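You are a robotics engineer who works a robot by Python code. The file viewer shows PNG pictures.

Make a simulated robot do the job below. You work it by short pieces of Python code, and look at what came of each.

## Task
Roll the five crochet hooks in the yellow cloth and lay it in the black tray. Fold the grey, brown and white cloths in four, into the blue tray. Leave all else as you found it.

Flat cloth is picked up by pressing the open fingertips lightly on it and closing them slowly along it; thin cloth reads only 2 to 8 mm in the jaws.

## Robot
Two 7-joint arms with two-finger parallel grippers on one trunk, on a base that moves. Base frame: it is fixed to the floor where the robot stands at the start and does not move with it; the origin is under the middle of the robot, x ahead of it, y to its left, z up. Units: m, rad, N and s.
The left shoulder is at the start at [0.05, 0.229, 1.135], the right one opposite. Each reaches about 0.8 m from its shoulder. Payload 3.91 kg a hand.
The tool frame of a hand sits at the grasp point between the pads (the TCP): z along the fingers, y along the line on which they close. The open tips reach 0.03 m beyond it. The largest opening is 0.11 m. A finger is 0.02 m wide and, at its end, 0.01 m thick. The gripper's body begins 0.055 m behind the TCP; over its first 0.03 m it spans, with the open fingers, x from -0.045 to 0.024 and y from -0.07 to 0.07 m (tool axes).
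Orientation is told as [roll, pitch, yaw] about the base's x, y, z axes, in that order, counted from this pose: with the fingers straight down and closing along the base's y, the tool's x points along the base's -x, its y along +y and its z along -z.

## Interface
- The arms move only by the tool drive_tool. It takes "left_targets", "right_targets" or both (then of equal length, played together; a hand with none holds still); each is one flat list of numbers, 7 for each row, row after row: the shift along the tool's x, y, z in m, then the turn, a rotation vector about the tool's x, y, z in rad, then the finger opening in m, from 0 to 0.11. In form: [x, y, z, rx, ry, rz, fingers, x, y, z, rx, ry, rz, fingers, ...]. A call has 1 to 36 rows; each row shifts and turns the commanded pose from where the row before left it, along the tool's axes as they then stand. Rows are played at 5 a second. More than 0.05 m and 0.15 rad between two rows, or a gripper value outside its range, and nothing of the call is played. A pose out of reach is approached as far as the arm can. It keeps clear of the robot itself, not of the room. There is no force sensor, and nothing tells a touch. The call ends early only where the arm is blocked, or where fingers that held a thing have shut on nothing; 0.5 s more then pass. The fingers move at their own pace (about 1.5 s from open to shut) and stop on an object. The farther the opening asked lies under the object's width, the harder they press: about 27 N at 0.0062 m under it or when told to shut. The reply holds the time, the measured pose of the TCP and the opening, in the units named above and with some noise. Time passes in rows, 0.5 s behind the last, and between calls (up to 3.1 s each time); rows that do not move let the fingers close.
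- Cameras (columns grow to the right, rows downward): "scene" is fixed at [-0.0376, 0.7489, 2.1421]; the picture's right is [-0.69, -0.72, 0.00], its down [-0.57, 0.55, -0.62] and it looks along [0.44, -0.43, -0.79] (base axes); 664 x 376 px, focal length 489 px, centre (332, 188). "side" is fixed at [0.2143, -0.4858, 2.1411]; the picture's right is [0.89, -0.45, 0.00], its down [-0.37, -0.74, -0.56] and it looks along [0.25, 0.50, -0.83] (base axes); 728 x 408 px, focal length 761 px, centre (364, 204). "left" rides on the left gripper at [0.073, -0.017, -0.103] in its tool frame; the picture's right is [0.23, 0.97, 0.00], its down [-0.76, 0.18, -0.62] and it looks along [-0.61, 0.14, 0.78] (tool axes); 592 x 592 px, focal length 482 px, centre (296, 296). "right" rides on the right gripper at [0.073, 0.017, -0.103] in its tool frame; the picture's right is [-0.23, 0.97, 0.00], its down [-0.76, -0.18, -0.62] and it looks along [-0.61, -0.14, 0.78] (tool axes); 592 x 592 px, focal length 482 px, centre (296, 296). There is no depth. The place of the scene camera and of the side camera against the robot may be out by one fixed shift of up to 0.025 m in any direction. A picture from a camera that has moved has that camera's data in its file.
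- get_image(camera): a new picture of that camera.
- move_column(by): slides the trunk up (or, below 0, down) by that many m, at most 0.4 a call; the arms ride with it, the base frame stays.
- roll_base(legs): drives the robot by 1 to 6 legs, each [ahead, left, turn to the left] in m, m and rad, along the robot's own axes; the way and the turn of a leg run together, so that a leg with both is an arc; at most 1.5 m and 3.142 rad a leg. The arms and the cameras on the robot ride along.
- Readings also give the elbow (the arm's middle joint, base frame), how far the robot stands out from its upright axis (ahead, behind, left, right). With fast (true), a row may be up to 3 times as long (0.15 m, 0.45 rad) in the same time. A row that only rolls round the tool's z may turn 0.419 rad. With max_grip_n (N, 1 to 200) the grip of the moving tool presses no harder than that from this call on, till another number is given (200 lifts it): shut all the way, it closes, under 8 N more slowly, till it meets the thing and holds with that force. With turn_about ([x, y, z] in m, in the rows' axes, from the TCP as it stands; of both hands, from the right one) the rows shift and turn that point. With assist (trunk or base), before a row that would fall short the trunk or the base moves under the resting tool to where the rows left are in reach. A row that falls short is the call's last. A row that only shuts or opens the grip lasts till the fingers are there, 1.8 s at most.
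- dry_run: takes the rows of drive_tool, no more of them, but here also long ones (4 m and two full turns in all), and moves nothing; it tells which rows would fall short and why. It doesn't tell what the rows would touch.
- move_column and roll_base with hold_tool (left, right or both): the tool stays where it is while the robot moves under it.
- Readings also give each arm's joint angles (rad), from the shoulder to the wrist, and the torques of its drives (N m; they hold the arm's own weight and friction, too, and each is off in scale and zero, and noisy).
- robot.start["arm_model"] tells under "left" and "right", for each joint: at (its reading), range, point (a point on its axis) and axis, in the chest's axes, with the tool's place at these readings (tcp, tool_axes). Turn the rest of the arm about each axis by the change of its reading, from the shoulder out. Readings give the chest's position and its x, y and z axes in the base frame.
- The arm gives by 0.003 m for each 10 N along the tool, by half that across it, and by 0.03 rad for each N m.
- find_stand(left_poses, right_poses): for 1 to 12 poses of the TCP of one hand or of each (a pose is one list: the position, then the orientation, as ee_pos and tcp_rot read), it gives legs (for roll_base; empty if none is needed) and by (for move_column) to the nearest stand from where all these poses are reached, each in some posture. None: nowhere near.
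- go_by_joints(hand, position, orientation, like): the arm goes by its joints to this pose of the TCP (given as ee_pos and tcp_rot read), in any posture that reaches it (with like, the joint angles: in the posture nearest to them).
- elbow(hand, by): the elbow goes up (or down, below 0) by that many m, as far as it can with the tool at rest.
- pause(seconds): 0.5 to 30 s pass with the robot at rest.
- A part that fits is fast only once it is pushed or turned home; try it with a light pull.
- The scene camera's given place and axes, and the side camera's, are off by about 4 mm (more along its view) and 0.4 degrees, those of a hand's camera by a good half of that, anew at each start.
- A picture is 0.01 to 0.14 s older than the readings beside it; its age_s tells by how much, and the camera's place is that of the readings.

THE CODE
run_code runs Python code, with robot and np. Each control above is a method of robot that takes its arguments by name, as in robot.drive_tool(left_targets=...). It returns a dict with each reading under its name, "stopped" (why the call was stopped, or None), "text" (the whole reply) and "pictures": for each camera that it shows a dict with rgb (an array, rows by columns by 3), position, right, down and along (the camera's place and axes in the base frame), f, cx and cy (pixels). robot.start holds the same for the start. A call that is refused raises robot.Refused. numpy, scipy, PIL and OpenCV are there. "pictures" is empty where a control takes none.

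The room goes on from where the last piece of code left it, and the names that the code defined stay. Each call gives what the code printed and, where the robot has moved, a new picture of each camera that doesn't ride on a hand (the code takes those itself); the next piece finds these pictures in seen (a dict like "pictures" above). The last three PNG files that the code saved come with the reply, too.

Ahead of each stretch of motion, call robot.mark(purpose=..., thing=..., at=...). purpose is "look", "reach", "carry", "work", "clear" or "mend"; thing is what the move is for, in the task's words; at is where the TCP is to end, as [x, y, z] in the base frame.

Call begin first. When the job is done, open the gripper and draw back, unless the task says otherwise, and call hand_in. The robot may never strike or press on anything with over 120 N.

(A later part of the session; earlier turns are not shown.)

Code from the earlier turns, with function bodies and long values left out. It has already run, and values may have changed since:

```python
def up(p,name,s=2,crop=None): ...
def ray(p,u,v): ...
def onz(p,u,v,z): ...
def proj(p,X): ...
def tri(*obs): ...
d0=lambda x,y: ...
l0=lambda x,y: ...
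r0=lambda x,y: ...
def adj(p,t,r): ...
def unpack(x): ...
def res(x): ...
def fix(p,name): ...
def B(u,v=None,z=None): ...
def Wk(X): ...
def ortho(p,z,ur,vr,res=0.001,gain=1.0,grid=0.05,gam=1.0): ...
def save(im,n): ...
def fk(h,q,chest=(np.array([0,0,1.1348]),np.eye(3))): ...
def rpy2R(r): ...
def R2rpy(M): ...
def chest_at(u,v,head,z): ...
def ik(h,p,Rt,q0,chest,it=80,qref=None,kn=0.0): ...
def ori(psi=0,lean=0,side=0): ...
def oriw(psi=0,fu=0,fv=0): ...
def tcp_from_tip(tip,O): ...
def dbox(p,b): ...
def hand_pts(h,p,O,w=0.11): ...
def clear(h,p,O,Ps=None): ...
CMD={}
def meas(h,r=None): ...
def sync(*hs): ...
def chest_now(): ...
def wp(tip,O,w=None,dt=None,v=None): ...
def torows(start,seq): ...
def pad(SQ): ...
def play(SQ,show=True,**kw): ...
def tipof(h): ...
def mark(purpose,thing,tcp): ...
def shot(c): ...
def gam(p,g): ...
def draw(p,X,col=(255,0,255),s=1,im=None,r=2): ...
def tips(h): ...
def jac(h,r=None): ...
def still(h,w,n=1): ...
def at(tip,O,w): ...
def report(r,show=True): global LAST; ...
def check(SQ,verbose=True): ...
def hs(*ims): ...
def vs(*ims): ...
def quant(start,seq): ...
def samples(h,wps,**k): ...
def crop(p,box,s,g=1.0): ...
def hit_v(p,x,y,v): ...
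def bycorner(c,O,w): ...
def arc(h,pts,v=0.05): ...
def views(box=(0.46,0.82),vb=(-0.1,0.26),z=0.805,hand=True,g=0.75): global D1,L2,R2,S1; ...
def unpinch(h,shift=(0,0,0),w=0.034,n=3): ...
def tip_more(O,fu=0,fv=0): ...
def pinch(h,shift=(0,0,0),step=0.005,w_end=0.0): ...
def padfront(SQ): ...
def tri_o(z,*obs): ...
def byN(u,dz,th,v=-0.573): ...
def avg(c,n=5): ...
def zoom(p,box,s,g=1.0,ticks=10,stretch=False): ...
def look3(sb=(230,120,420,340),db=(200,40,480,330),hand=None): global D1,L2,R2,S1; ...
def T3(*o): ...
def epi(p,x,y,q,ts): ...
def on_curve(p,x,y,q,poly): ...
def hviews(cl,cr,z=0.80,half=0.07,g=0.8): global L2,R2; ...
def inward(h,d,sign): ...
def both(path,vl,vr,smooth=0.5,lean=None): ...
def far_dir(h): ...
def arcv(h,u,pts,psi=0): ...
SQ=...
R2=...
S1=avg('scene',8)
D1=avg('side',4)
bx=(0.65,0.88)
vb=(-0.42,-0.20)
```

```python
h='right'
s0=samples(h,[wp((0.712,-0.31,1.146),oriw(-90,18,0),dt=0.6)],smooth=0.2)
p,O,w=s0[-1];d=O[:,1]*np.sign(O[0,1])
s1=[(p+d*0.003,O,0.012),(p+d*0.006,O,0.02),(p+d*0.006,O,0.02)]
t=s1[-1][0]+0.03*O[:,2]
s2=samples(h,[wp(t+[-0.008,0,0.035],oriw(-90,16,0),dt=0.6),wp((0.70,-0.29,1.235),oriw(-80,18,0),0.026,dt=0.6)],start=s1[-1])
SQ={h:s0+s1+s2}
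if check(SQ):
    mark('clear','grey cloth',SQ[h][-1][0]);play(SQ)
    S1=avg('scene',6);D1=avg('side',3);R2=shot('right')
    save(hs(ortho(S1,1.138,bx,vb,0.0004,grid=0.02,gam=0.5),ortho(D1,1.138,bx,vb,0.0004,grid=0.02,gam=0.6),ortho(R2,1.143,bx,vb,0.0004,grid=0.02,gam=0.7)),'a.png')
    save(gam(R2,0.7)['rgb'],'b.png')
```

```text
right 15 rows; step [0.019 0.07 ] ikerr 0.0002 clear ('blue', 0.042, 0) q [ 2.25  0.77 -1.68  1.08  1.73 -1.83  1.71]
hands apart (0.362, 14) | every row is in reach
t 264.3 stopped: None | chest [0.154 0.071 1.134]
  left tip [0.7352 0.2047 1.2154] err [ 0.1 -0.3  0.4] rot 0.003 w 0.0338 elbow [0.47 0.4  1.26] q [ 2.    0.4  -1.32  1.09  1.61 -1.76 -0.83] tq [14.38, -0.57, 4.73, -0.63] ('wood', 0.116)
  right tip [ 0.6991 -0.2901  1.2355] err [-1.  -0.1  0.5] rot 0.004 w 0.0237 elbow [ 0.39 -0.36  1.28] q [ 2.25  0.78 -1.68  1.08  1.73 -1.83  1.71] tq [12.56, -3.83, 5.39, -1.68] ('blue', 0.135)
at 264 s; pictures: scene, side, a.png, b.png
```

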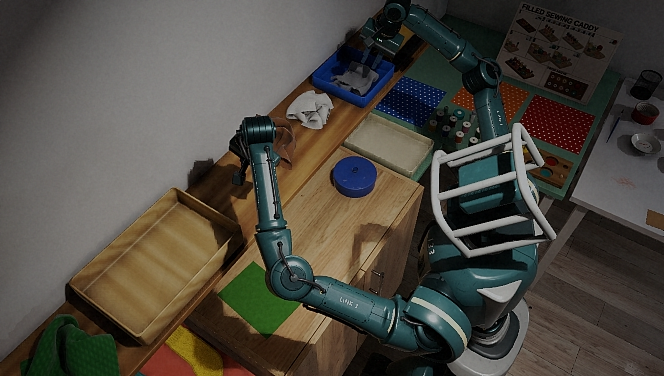

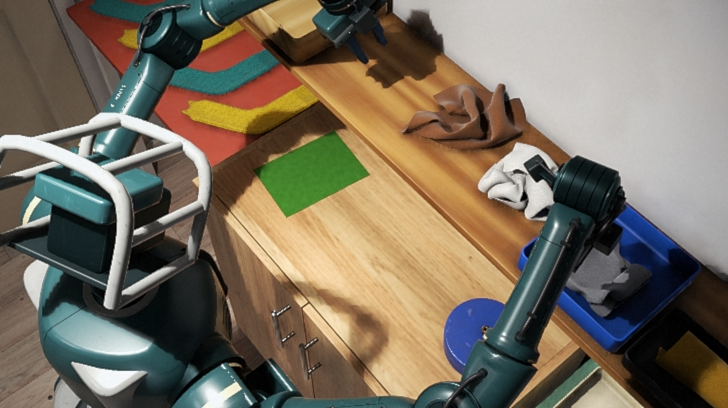

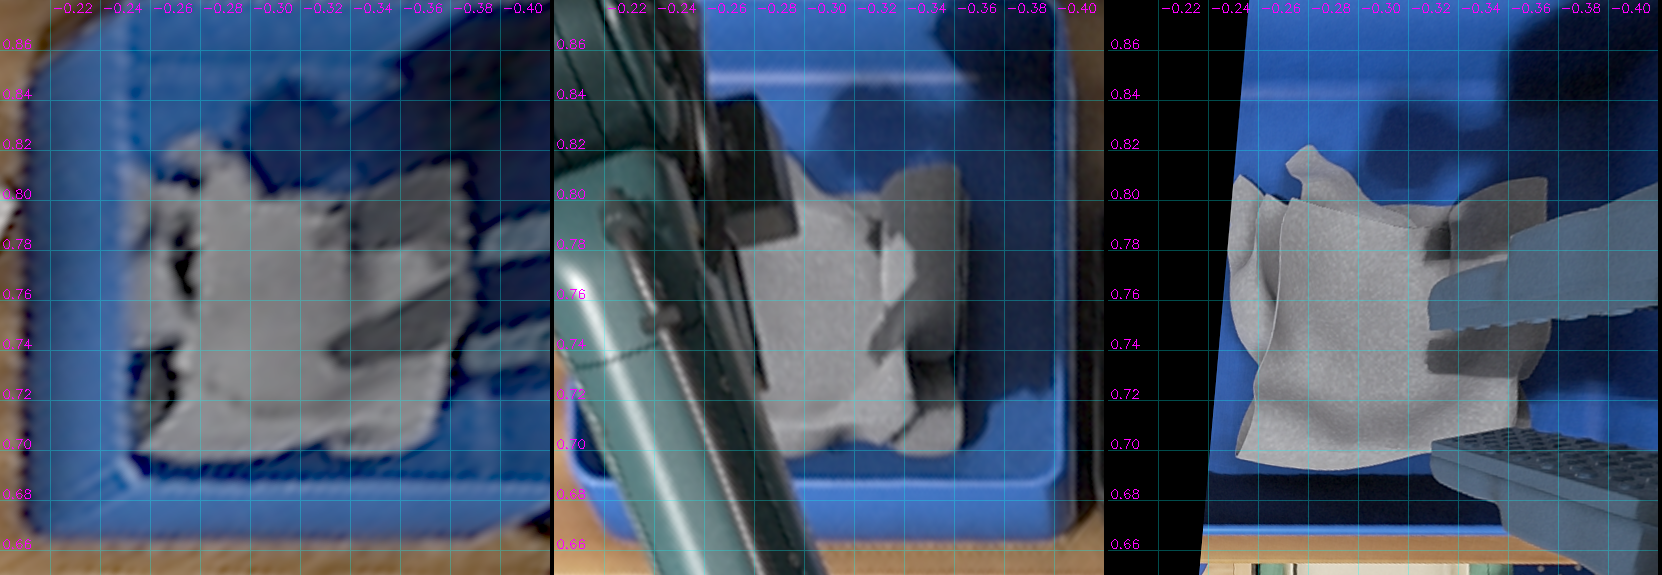

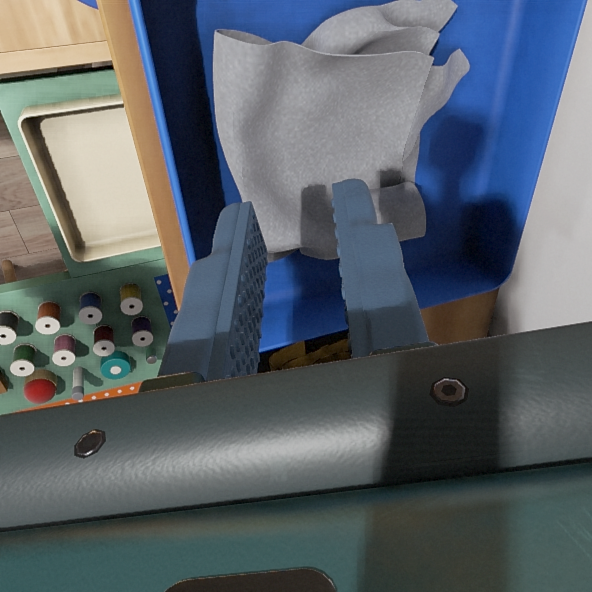

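```python
L2=avg('left',3)
save(zoom(L2,(135,205,395,385),5,0.7,20),'b.png')
S1=avg('scene',6);D1=avg('side',4)
print('A',T3((L2,324,230),(S1,256.5,161),(D1,433,96)))
print('B',T3((L2,148.5,265),(S1,290.5,169.5),(D1,402.5,133)))
save(hs(zoom(S1,(238,105,302,178),11,0.55,10,True),zoom(D1,(395,75,530,160),8,0.8,10,True)),'a.png')
```

```text
A (array([0.807 , 0.1211, 1.127 ]), [0.0006, 0.0004, 0.0007])
B (array([0.7091, 0.0933, 1.125 ]), [0.0033, 0.0022, 0.0015])
at 264 s; pictures: b.png, a.png
```

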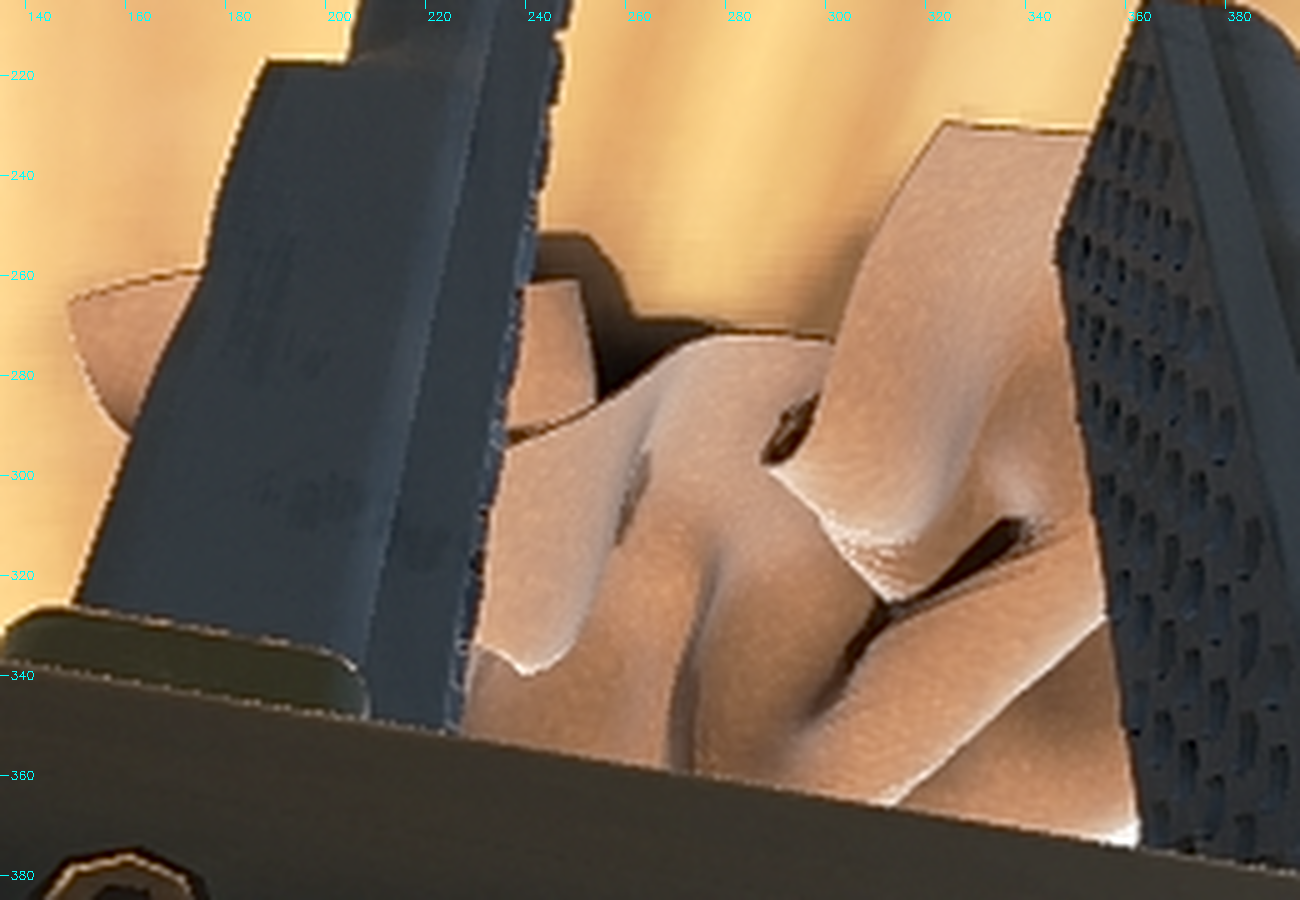

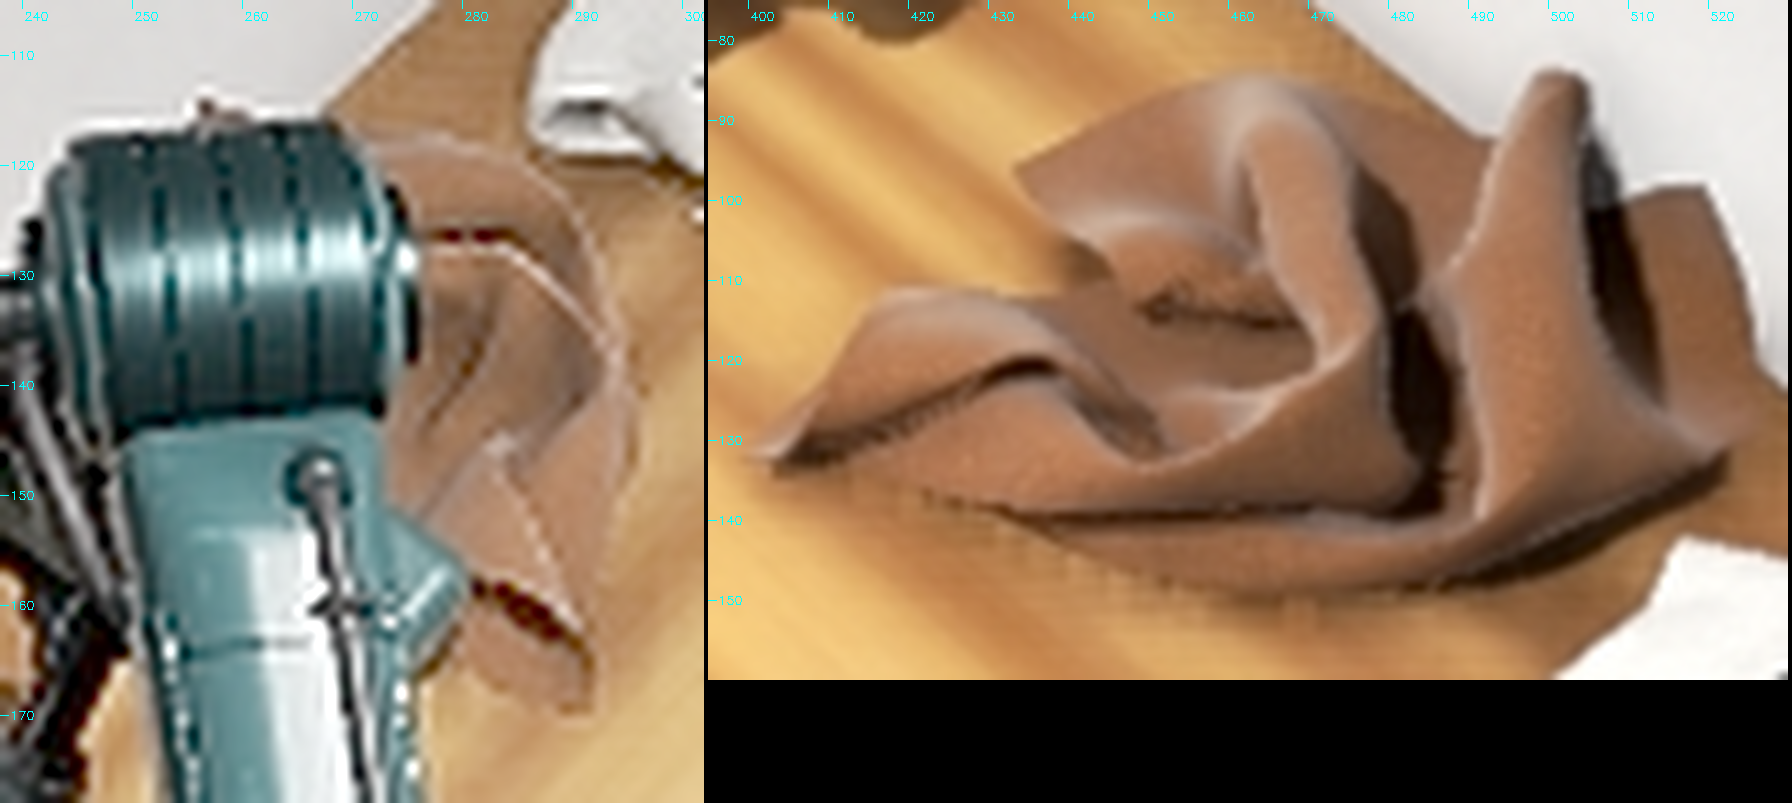

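```python
SQ={'left':samples('left',[wp((0.775,0.16,1.20),oriw(-40,24,-3),0.032,dt=1.5),wp((0.812,0.118,1.165),oriw(0,25,0),0.032,dt=1.4)],delay=0.8),
    'right':samples('right',[wp((0.61,-0.25,1.225),oriw(-35,22,8),0.03,dt=1.3),wp((0.555,-0.20,1.13),oriw(30,12,32),0.036,dt=1.9),wp((0.545,-0.14,1.04),oriw(90,0,58),0.04,dt=1.9)])}
if check(SQ):
    mark('reach','brown cloth (corner)',SQ['left'][-1][0]);play(SQ)
    L2=shot('left');save(hs(gam(L2,0.8)['rgb'],ortho(L2,1.131,(0.73,0.89),(0.04,0.20),0.00027,grid=0.01,gam=0.8)),'b.png')
```

```text
left 28 rows; step [0.009 0.112] ikerr 0.0002 clear ('wall', 0.072, 16) q [ 1.95 -0.01 -1.44  0.63  1.43 -1.6   0.63]
right 28 rows; step [0.015 0.117] ikerr 0.0001 clear ('shelf', 0.038, 24) q [ 1.65  1.4  -1.59  1.93  2.53 -1.16 -1.22]
hands apart (0.295, 27) | every row is in reach
t 270.1 stopped: None | chest [0.154 0.071 1.135]
  left tip [0.8124 0.1177 1.1652] err [ 0.2 -0.3  0.1] rot 0.005 w 0.0338 elbow [0.49 0.28 1.25] q [ 1.95 -0.   -1.45  0.63  1.43 -1.59  0.63] tq [16.07, 1.2, 3.29, -0.42] ('wall', 0.074)
  right tip [ 0.5446 -0.1405  1.041 ] err [-0.4 -0.6  0.9] rot 0.004 w 0.0387 elbow [ 0.28 -0.46  1.14] q [ 1.6   1.4  -1.53  1.93  2.52 -1.17 -1.22] tq [7.43, -0.45, 7.0, -0.75] ('shelf', 0.04)
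at 270 s; pictures: scene, side, b.png
```

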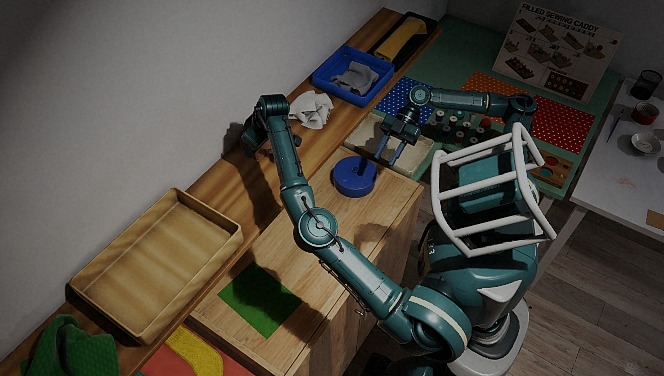

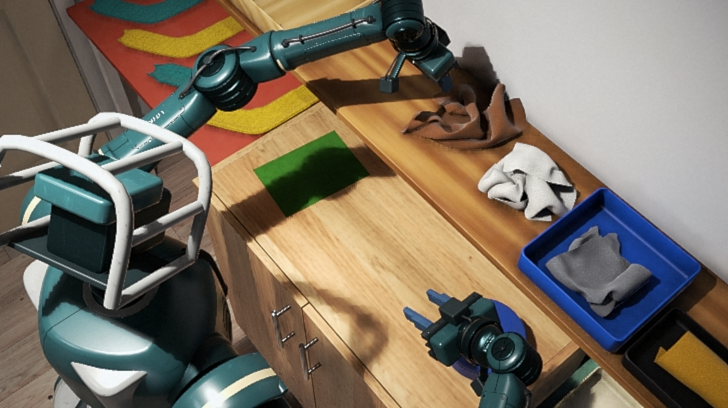

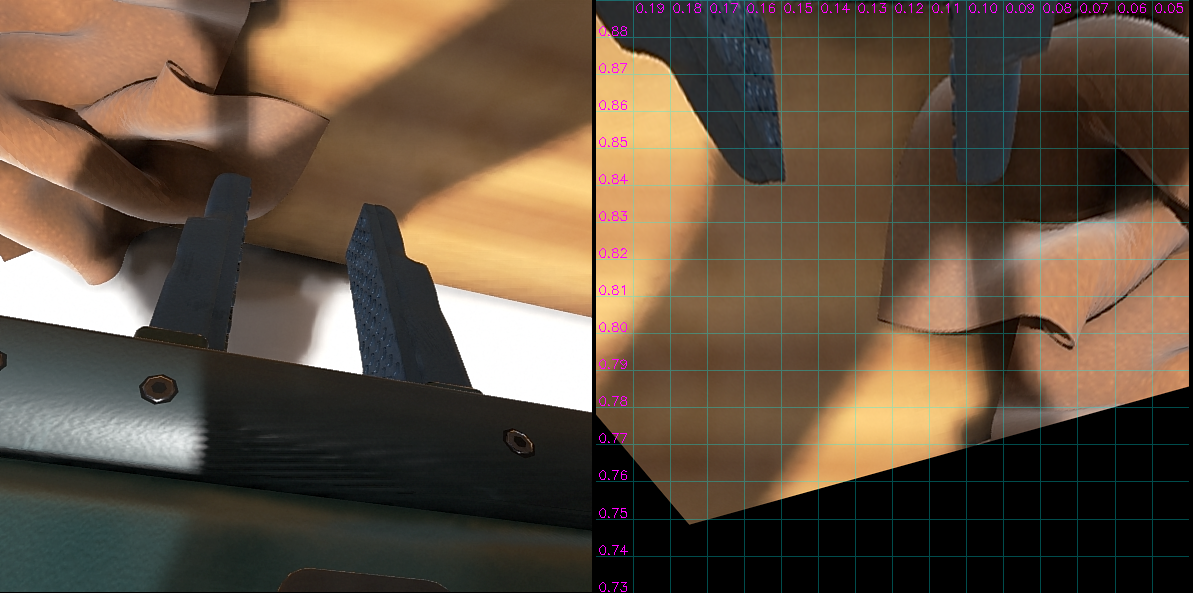

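```python
O=oriw(0,25,-1.0)
SQ={'left':samples('left',[wp((0.821,0.1155,1.141),O,dt=0.6),wp((0.821,0.1155,1.1318),O,dt=0.5)])}
if check(SQ):
    mark('reach','brown cloth (corner)',SQ['left'][-1][0]);play(SQ)
    L2=shot('left');save(hs(zoom(L2,(160,80,456,376),2,0.7,20),ortho(L2,1.131,(0.75,0.88),(0.05,0.18),0.00022,grid=0.01,gam=0.7)),'b.png')
```

```text
left 8 rows; step [0.008 0.005] ikerr 0.0001 clear ('wall', 0.065, 4) q [ 1.89  0.02 -1.46  0.68  1.42 -1.54  0.66]
hands apart (0.288, 7) | every row is in reach
t 271.9 stopped: None | chest [0.154 0.071 1.135]
  left tip [0.8212 0.1146 1.134 ] err [ 0.1 -1.   2.1] rot 0.007 w 0.0338 elbow [0.5  0.28 1.23] q [ 1.89  0.01 -1.45  0.68  1.41 -1.54  0.66] tq [13.34, 1.0, 3.11, 0.25] ('wall', 0.065)
  right tip [ 0.5441 -0.1406  1.041 ] err [-0.9 -0.7  1. ] rot 0.002 w 0.0387 elbow [ 0.28 -0.46  1.14] q [ 1.6   1.4  -1.52  1.93  2.52 -1.17 -1.22] tq [7.36, -0.95, 6.72, -1.0] ('shelf', 0.041)
at 272 s; pictures: scene, side, b.png
```

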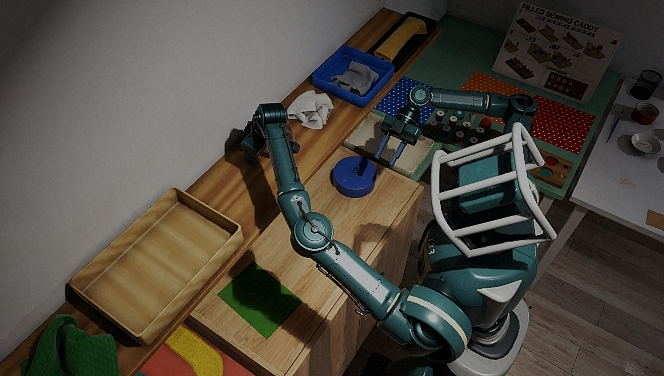

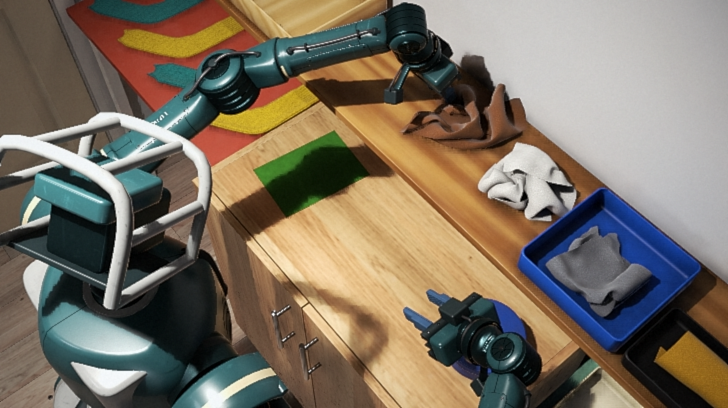

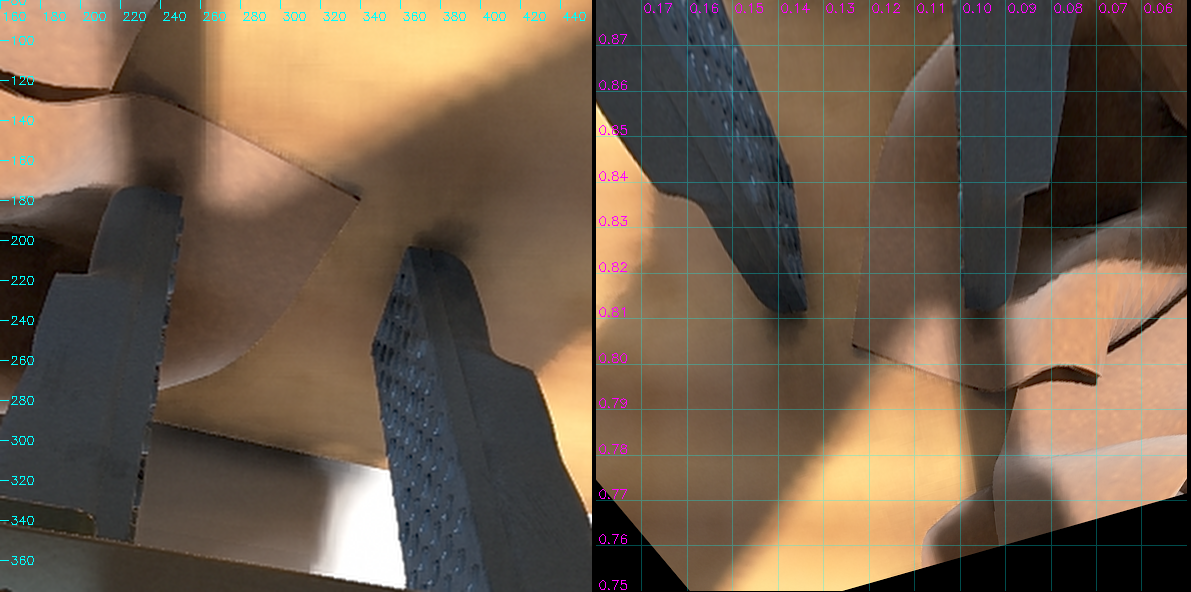

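```python
mark('reach','brown cloth (corner)',CMD['left'][0]+[0,-0.012,0])
play({'left':pinch('left',(0,-0.012,0.0003))})
L2=shot('left');save(hs(zoom(L2,(160,80,456,376),2,0.7,20),ortho(L2,1.131,(0.75,0.88),(0.05,0.18),0.00022,grid=0.01,gam=0.7)),'b.png')
```

```text
t 278.3 stopped: None | chest [0.154 0.071 1.135]
  left tip [0.8212 0.1026 1.1346] err [-0.1 -0.9  2.3] rot 0.011 w 0.0054 elbow [0.5  0.27 1.24] q [ 1.89 -0.02 -1.44  0.64  1.4  -1.54  0.66] tq [13.7, 0.85, 2.44, -0.24] ('wall', 0.066)
  right tip [ 0.5438 -0.1407  1.041 ] err [-1.2 -0.7  1. ] rot 0.002 w 0.0387 elbow [ 0.28 -0.46  1.14] q [ 1.6   1.4  -1.52  1.93  2.52 -1.17 -1.22] tq [7.81, -0.69, 6.88, -1.18] ('shelf', 0.041)
at 278 s; pictures: scene, side, b.png
```

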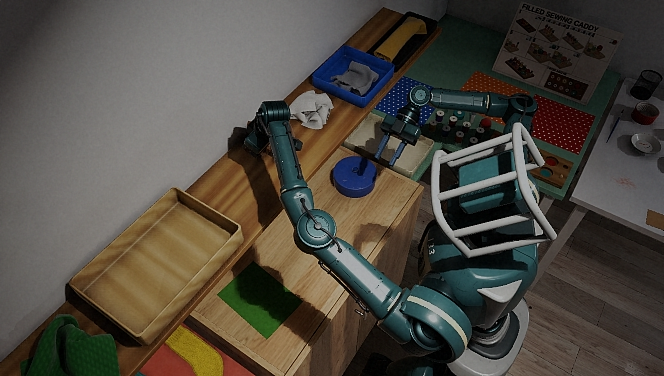

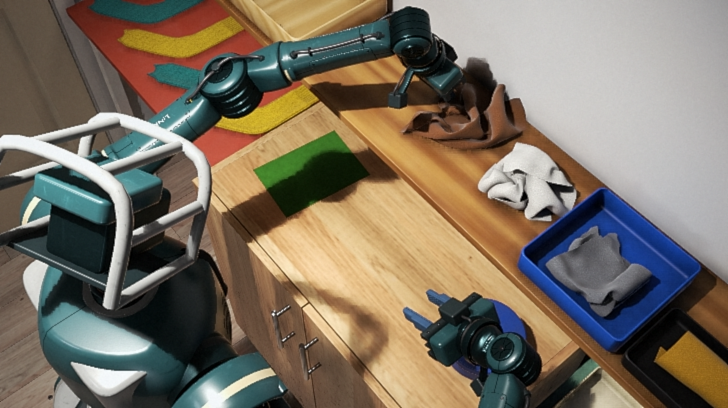

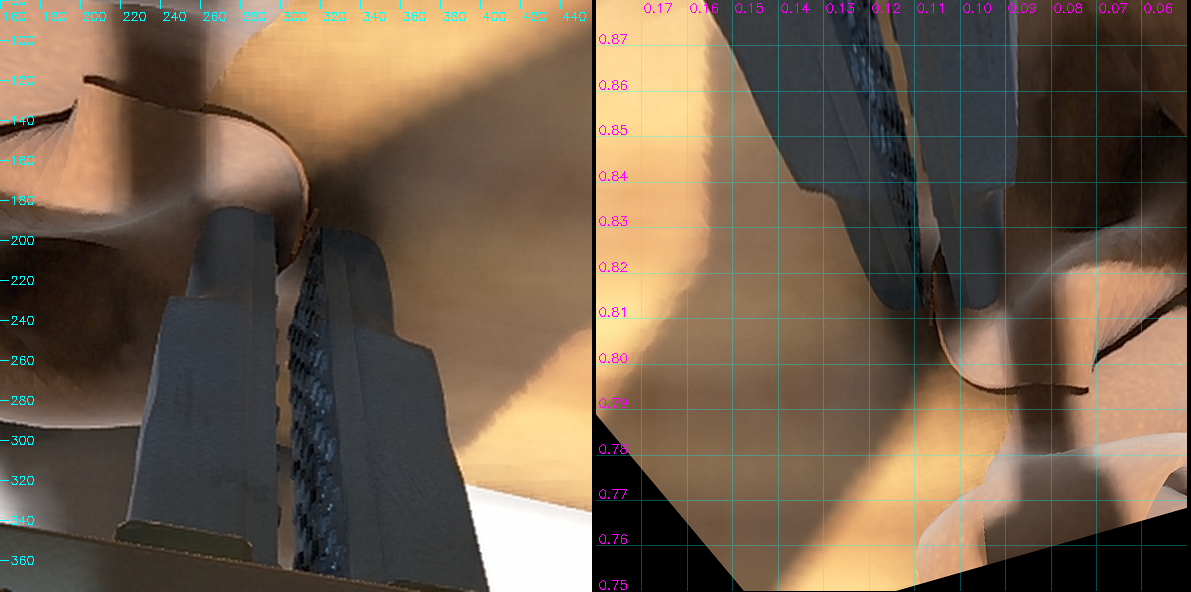

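```python
SQ={'left':samples('left',[wp((0.805,0.115,1.19),oriw(0,29,-2),dt=0.7),wp((0.73,0.145,1.30),oriw(-22,38,-10),dt=1.0),wp((0.61,0.16,1.385),oriw(-55,34,-30),dt=1.2),wp((0.52,0.16,1.385),oriw(-78,22,-45),dt=0.9),wp((0.53,0.16,1.22),oriw(-90,10,-38),dt=1.3)],smooth=0.6)}
if check(SQ):
    mark('carry','brown cloth',SQ['left'][-1][0]);play(SQ)
    S1=avg('scene',3);D1=avg('side',2);R2=shot('right');L2=shot('left')
    save(hs(zoom(S1,(250,140,400,300),5,0.6,20),zoom(D1,(220,80,460,330),3.2,0.8,20)),'a.png')
    save(hs(gam(L2,0.7)['rgb'],gam(R2,0.7)['rgb']),'b.png')
```

```text
left 29 rows; step [0.027 0.092] ikerr 0.0002 clear ('wall', 0.066, 0) q [ 1.75  0.78 -0.88  1.9   2.04 -1.59 -0.23]
hands apart (0.278, 0) | every row is in reach
t 284.6 stopped: None | chest [0.154 0.071 1.135]
  left tip [0.5303 0.1588 1.2195] err [ 0.2 -1.2 -0.5] rot 0.005 w 0.0019 elbow [0.43 0.51 1.19] q [ 1.77  0.79 -0.9   1.91  2.04 -1.57 -0.23] tq [10.0, -0.74, 4.6, -2.26] ('wood', 0.158)
  right tip [ 0.5444 -0.1407  1.0408] err [-0.7 -0.7  0.8] rot 0.002 w 0.0387 elbow [ 0.27 -0.46  1.14] q [ 1.67  1.4  -1.61  1.93  2.54 -1.16 -1.23] tq [7.59, -1.59, 6.79, -1.14] ('shelf', 0.041)
at 286 s; pictures: scene, side, a.png, b.png
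```

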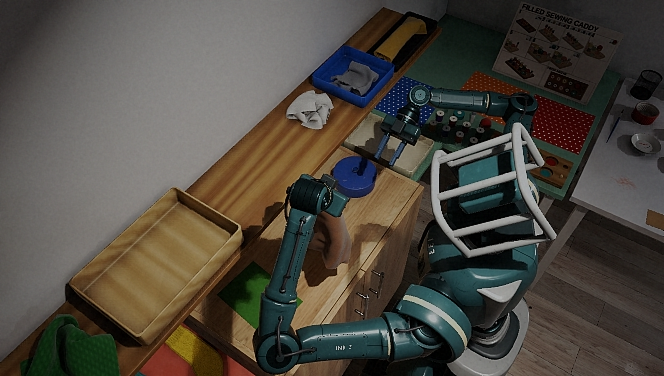

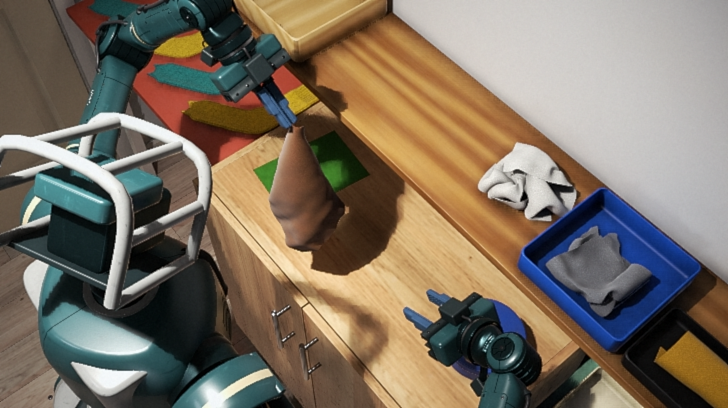

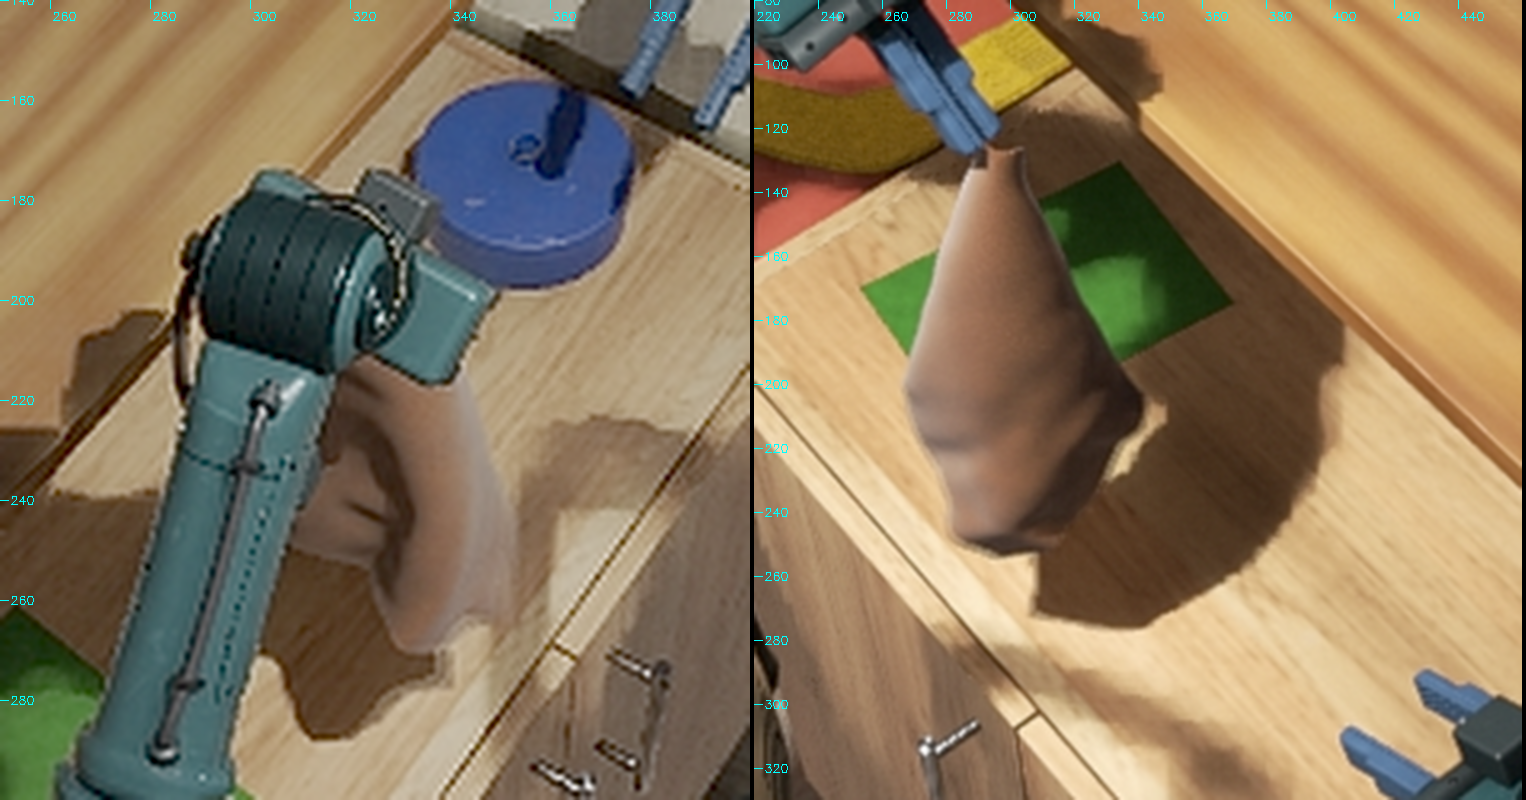

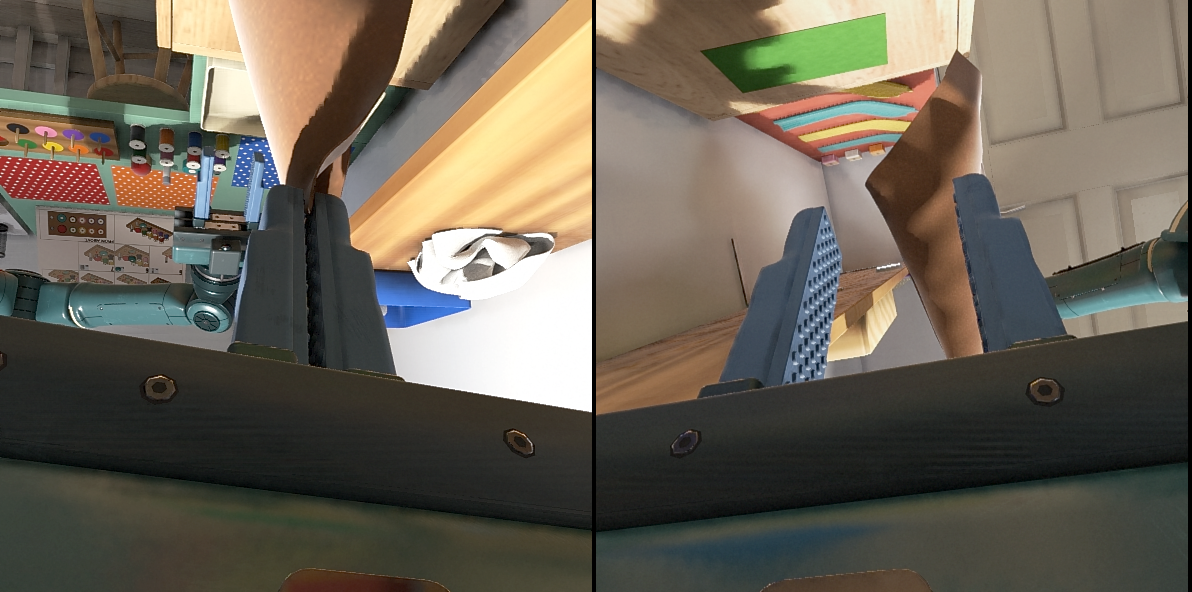

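```python
S1=avg('scene',4);D1=avg('side',3);R2=avg('right',2)
save(hs(zoom(S1,(295,200,365,285),10,0.5,10,True),zoom(D1,(255,115,355,262),6,0.6,10,True),zoom(R2,(250,30,410,370),2.6,0.6,20)),'a.png')
```

```text
at 287 s; pictures: a.png
```

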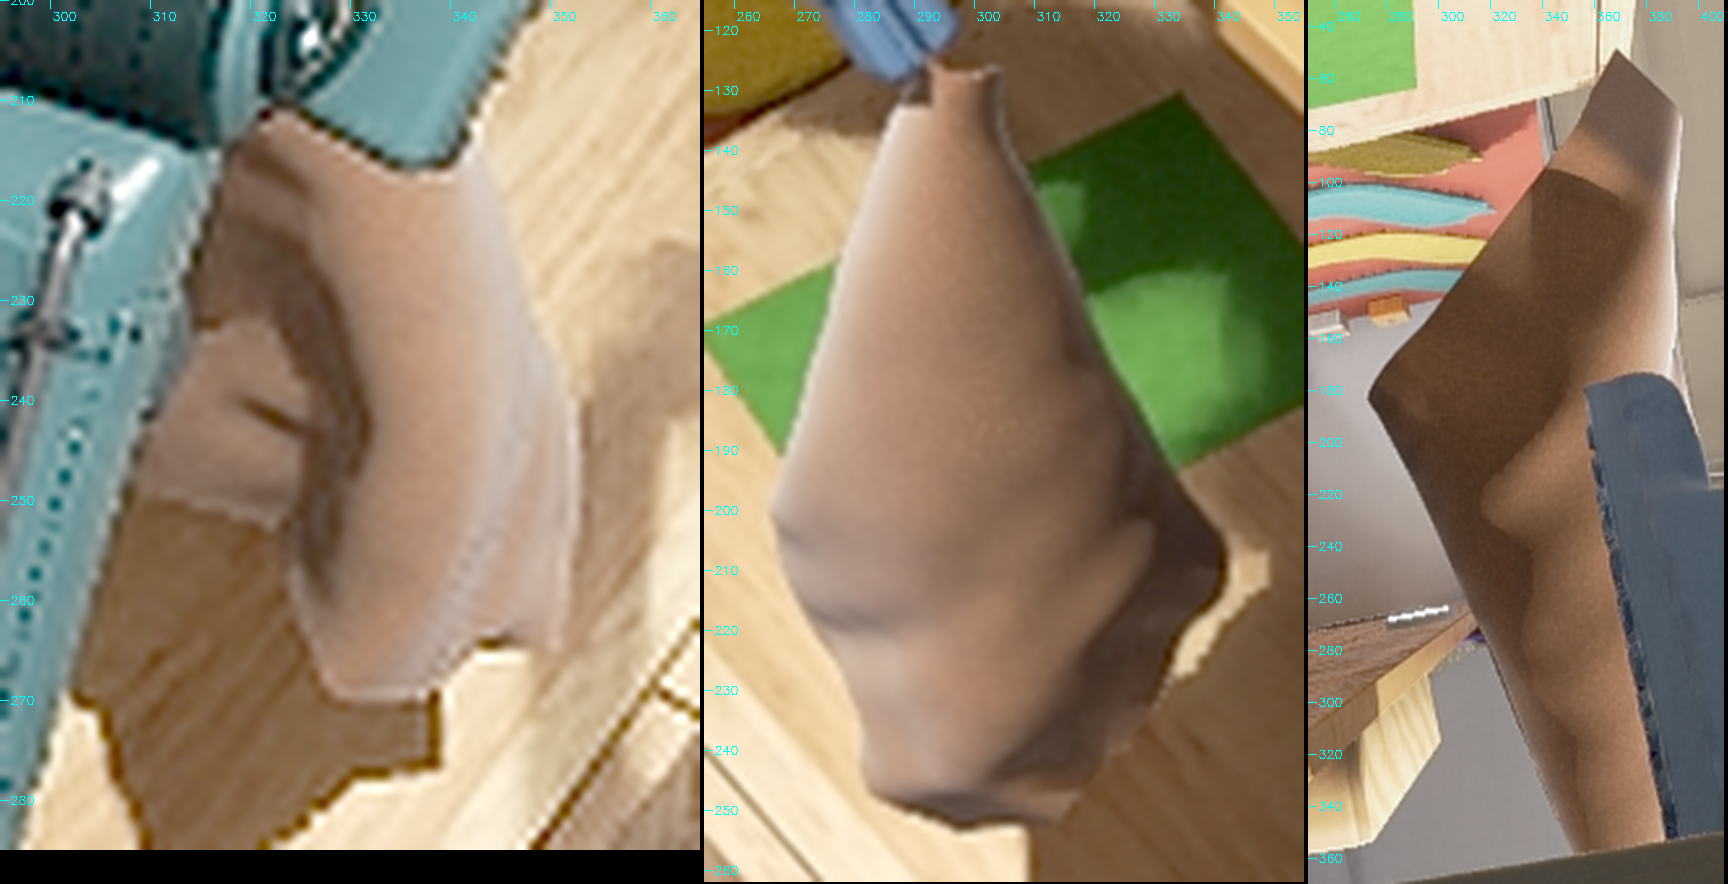

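```python
print('P1',T3((R2,273,183),(D1,342,208)))
for d in[(313,253),(298,254),(282,246)]:
  print('low',d,T3((R2,368,49),(D1,*d)),T3((R2,393,73),(D1,*d)))
for s in[(350,265),(329,270),(338,270),(307,250),(323,253)]:
  print('scene',s,T3((R2,368,49),(S1,*s)),T3((R2,393,73),(S1,*s)),T3((R2,273,183),(S1,*s)))
def epi(p,x,y,q,zs):
    return [(z,Wk(onz(p,x,y,z)).round(3)[:2],proj(q,onz(p,x,y,z)).round()) for z in zs]
print(epi(S1,329,270,D1,(0.92,0.96,1.0,1.04)))
print(epi(S1,307,250,D1,(0.92,0.96,1.0,1.04)))
print(epi(S1,329,270,R2,(0.92,0.96,1.0,1.04)))
print(epi(S1,307,250,R2,(0.92,0.96,1.0,1.04)))
```

```text
P1 (array([0.5849, 0.1064, 0.9957]), [0.0007, 0.0007])
low (313, 253) (array([0.5011, 0.0994, 0.9185]), [0.0091, 0.0091]) (array([0.49  , 0.0845, 0.9454]), [0.0116, 0.0116])
low (298, 254) (array([0.4909, 0.1258, 0.9052]), [0.0005, 0.0005]) (array([0.4794, 0.1096, 0.9342]), [0.0034, 0.0034])
low (282, 246) (array([0.485 , 0.1689, 0.8892]), [0.0018, 0.0018]) (array([0.4723, 0.15  , 0.9215]), [0.0014, 0.0014])
scene (350, 265) (array([0.4852, 0.1421, 0.8984]), [0.0039, 0.0039]) (array([0.473 , 0.1525, 0.9207]), [0.0022, 0.0022]) (array([0.5298, 0.16  , 0.9693]), [0.066, 0.066])
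scene (329, 270) (array([0.5046, 0.1839, 0.8904]), [0.0198, 0.0198]) (array([0.4909, 0.1938, 0.915 ]), [0.0259, 0.0259]) (array([0.5531, 0.2073, 0.9665]), [0.0494, 0.0494])
scene (338, 270) (array([0.4947, 0.1709, 0.8916]), [0.0083, 0.0083]) (array([0.4814, 0.181 , 0.9155]), [0.0145, 0.0145]) (array([0.542 , 0.1916, 0.9665]), [0.0584, 0.0584])
scene (307, 250) (array([0.545 , 0.1718, 0.9097]), [0.061, 0.061]) (array([0.531 , 0.1809, 0.9333]), [0.066, 0.066]) (array([0.5917, 0.2049, 0.9792]), [0.0087, 0.0087])
scene (323, 253) (array([0.5253, 0.1542, 0.907 ]), [0.0386, 0.0386]) (array([0.5122, 0.1636, 0.9298]), [0.0439, 0.0439]) (array([0.5706, 0.182 , 0.976 ]), [0.0275, 0.0275])
[(0.92, array([0.516, 0.198]), array([285., 218.])), (0.96, array([0.504, 0.216]), array([273., 204.])), (1.0, array([0.491, 0.234]), array([259., 189.])), (1.04, array([0.479, 0.252]), array([246., 173.]))]
[(0.92, array([0.605, 0.18 ]), array([328., 200.])), (0.96, array([0.59 , 0.198]), array([315., 186.])), (1.0, array([0.575, 0.217]), array([301., 172.])), (1.04, array([0.559, 0.235]), array([287., 157.]))]
[(0.92, array([0.516, 0.198]), array([343., 100.])), (0.96, array([0.504, 0.216]), array([362., 142.])), (1.0, array([0.491, 0.234]), array([380., 181.])), (1.04, array([0.479, 0.252]), array([397., 217.]))]
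[(0.92, array([0.605, 0.18 ]), array([251., 116.])), (0.96, array([0.59 , 0.198]), array([277., 158.])), (1.0, array([0.575, 0.217]), array([302., 196.])), (1.04, array([0.559, 0.235]), array([324., 231.]))]
at 287 s; pictures: none, as the robot has not moved
```

```python
SQ={'left':samples('left',[wp((0.555,0.17,1.215),oriw(-25,31,-12),dt=1.8),wp((0.585,0.18,1.21),oriw(55,26,18),dt=2.3)],smooth=0.6)}
if check(SQ):
    mark('work','brown cloth (bring the next corner to the right hand)',SQ['left'][-1][0]);play(SQ)
```

```text
left 24 rows; step [0.003 0.12 ] ikerr 0.0002 clear ('wood', 0.154, 2) q [ 2.25  0.39 -1.5   1.71  1.72 -1.99  2.21]
hands apart (0.282, 23) | every row is in reach
t 292.5 stopped: None | chest [0.154 0.071 1.135]
  left tip [0.5852 0.1795 1.2099] err [ 0.1 -0.6 -0.1] rot 0.006 w 0.0018 elbow [0.39 0.39 1.37] q [ 2.48  0.37 -1.77  1.71  1.88 -1.78  2.16] tq [9.85, 0.13, 4.35, -4.03] ('shelf', 0.169)
  right tip [ 0.5443 -0.1407  1.0409] err [-0.8 -0.7  0.9] rot 0.002 w 0.0387 elbow [ 0.27 -0.46  1.14] q [ 1.67  1.4  -1.61  1.93  2.54 -1.16 -1.23] tq [7.74, -1.45, 6.74, -0.95] ('shelf', 0.041)
at 293 s; pictures: scene, side
```

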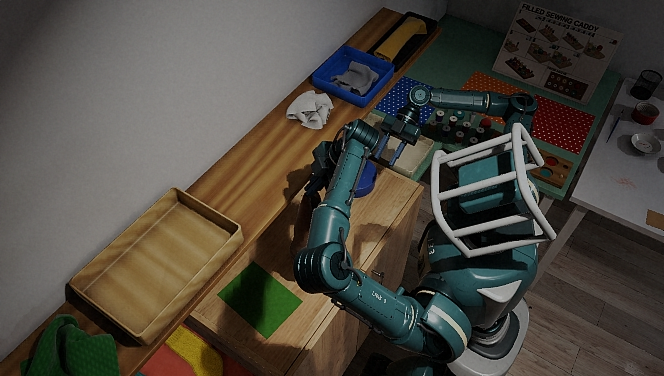

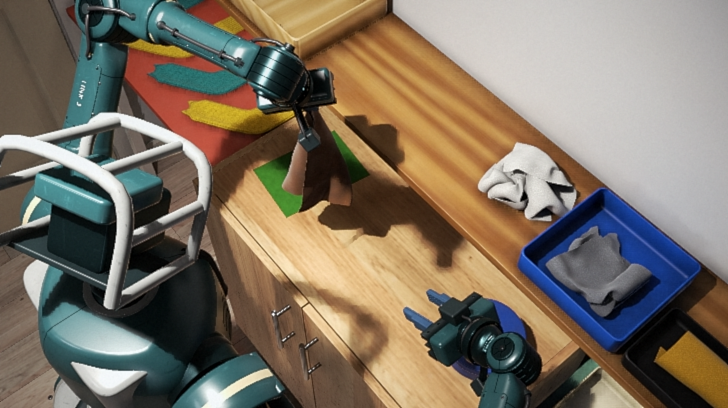

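```python
S1=avg('scene',4);D1=avg('side',3);R2=avg('right',2);L2=shot('left')
save(hs(zoom(S1,(265,180,365,285),8,0.5,10,True),zoom(D1,(260,90,390,270),4.7,0.6,10,True)),'a.png')
save(hs(gam(L2,0.7)['rgb'],zoom(R2,(200,20,440,370),2.4,0.6,20)),'b.png')
```

```text
at 293 s; pictures: a.png, b.png
```

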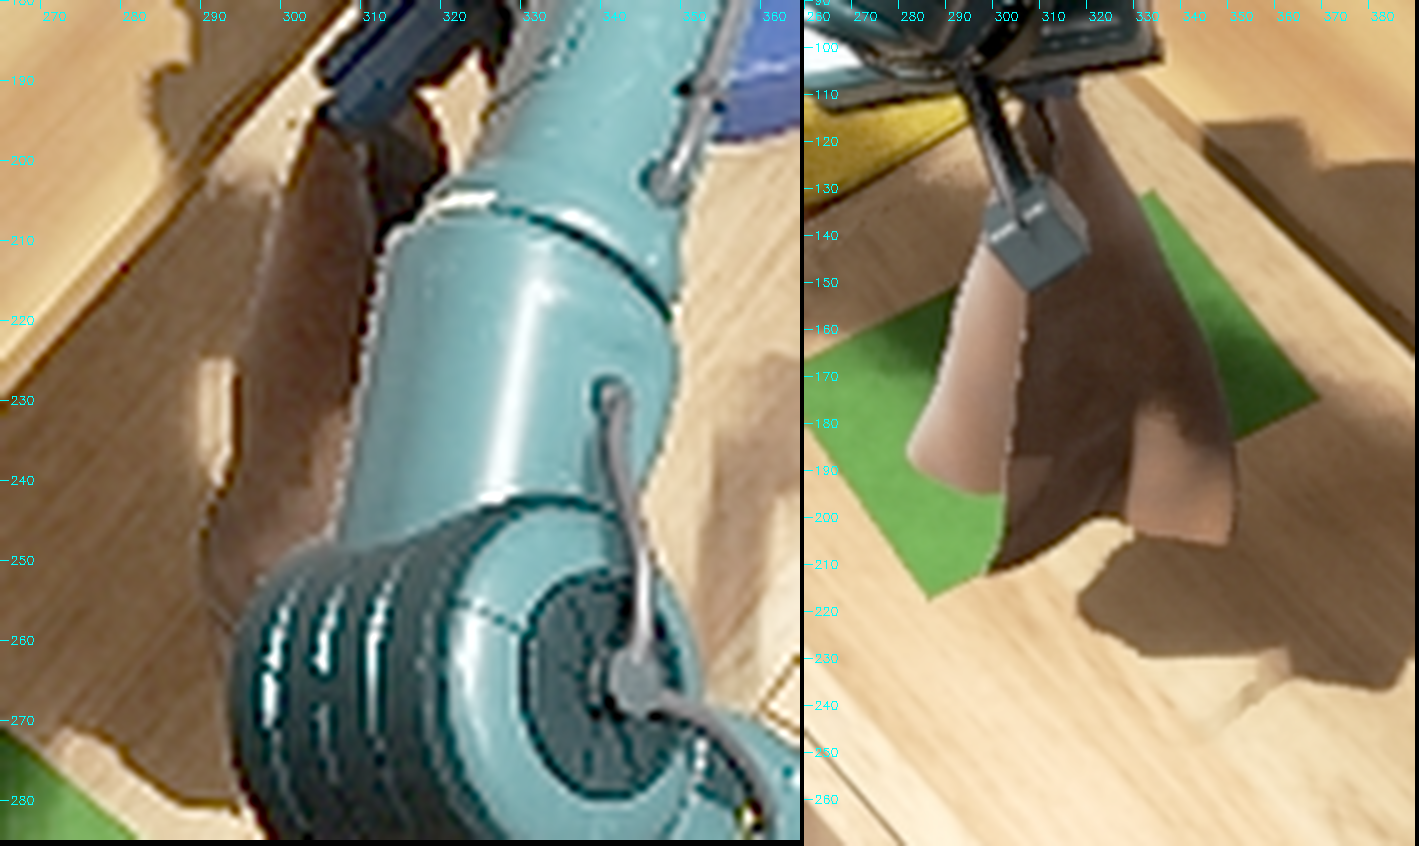

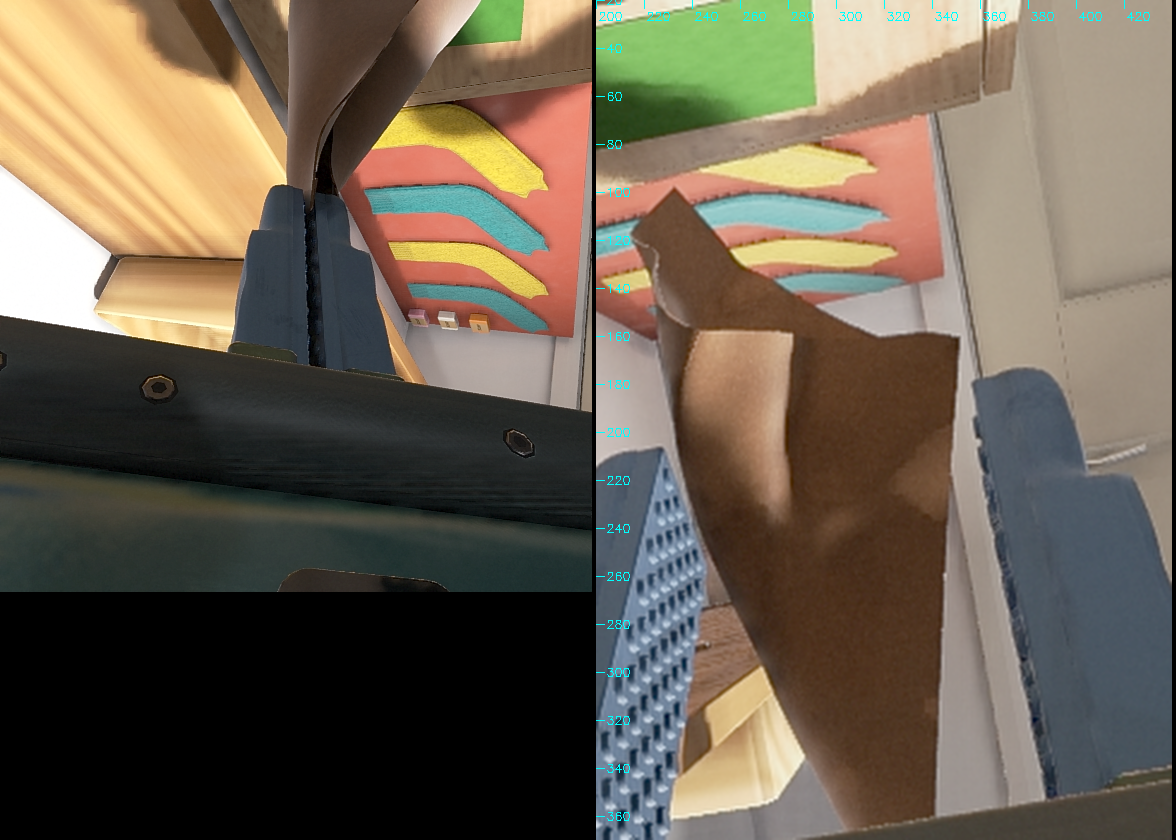

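```python
print('D',T3((R2,351,160),(D1,299,212.5)))
print("B",T3((R2,283,158),(D1,329,204.5)))
print("B lobe",T3((R2,240,157),(D1,350,206)))
print('B edge up',on_curve(D1,330,180,R2,[(283,158),(279,195),(280,232)]),on_curve(D1,329.5,192,R2,[(283,158),(279,195),(280,232)]))
print('D edge up',on_curve(D1,302,200,R2,[(351,160),(346,240),(341,360)]),on_curve(D1,305,175,R2,[(351,160),(346,240),(341,360)]))
print('D bottom',on_curve(D1,310,209,R2,[(351,160),(335,158),(318,160),(290,150),(260,130)]),on_curve(D1,322,200,R2,[(351,160),(335,158),(318,160),(290,150),(260,130)]))
for pt in[(233,98)]: print([Wk(ray(R2,*pt)[0]+ray(R2,*pt)[1]*t).round(3) for t in(0.4,0.45,0.5,0.55)])
save(hs(zoom(D1,(275,140,360,220),10,0.45,10,True),zoom(R2,(205,85,365,270),4.4,0.5,20,True)),'a.png')
```

```text
D (array([0.5202, 0.1539, 0.9848]), [0.0012, 0.0012])
B (array([0.5784, 0.1402, 0.9725]), [0.0012, 0.0012])
B lobe (array([0.6098, 0.1153, 0.968 ]), [0.0001, 0.0001])
B edge up (array([0.5932, 0.1517, 1.0261]), 0.2) (array([0.5872, 0.1471, 0.9987]), 0.2)
D edge up (array([0.5284, 0.1503, 1.0231]), 0.3) (array([0.543 , 0.155 , 1.0808]), 0.4)
D bottom (array([0.5438, 0.1509, 0.9792]), 0.2) (array([0.585 , 0.1703, 0.9489]), 0.2)
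[array([0.6  , 0.083, 0.931]), array([0.609, 0.13 , 0.916]), array([0.618, 0.177, 0.901]), array([0.627, 0.224, 0.886])]
at 293 s; pictures: a.png
```

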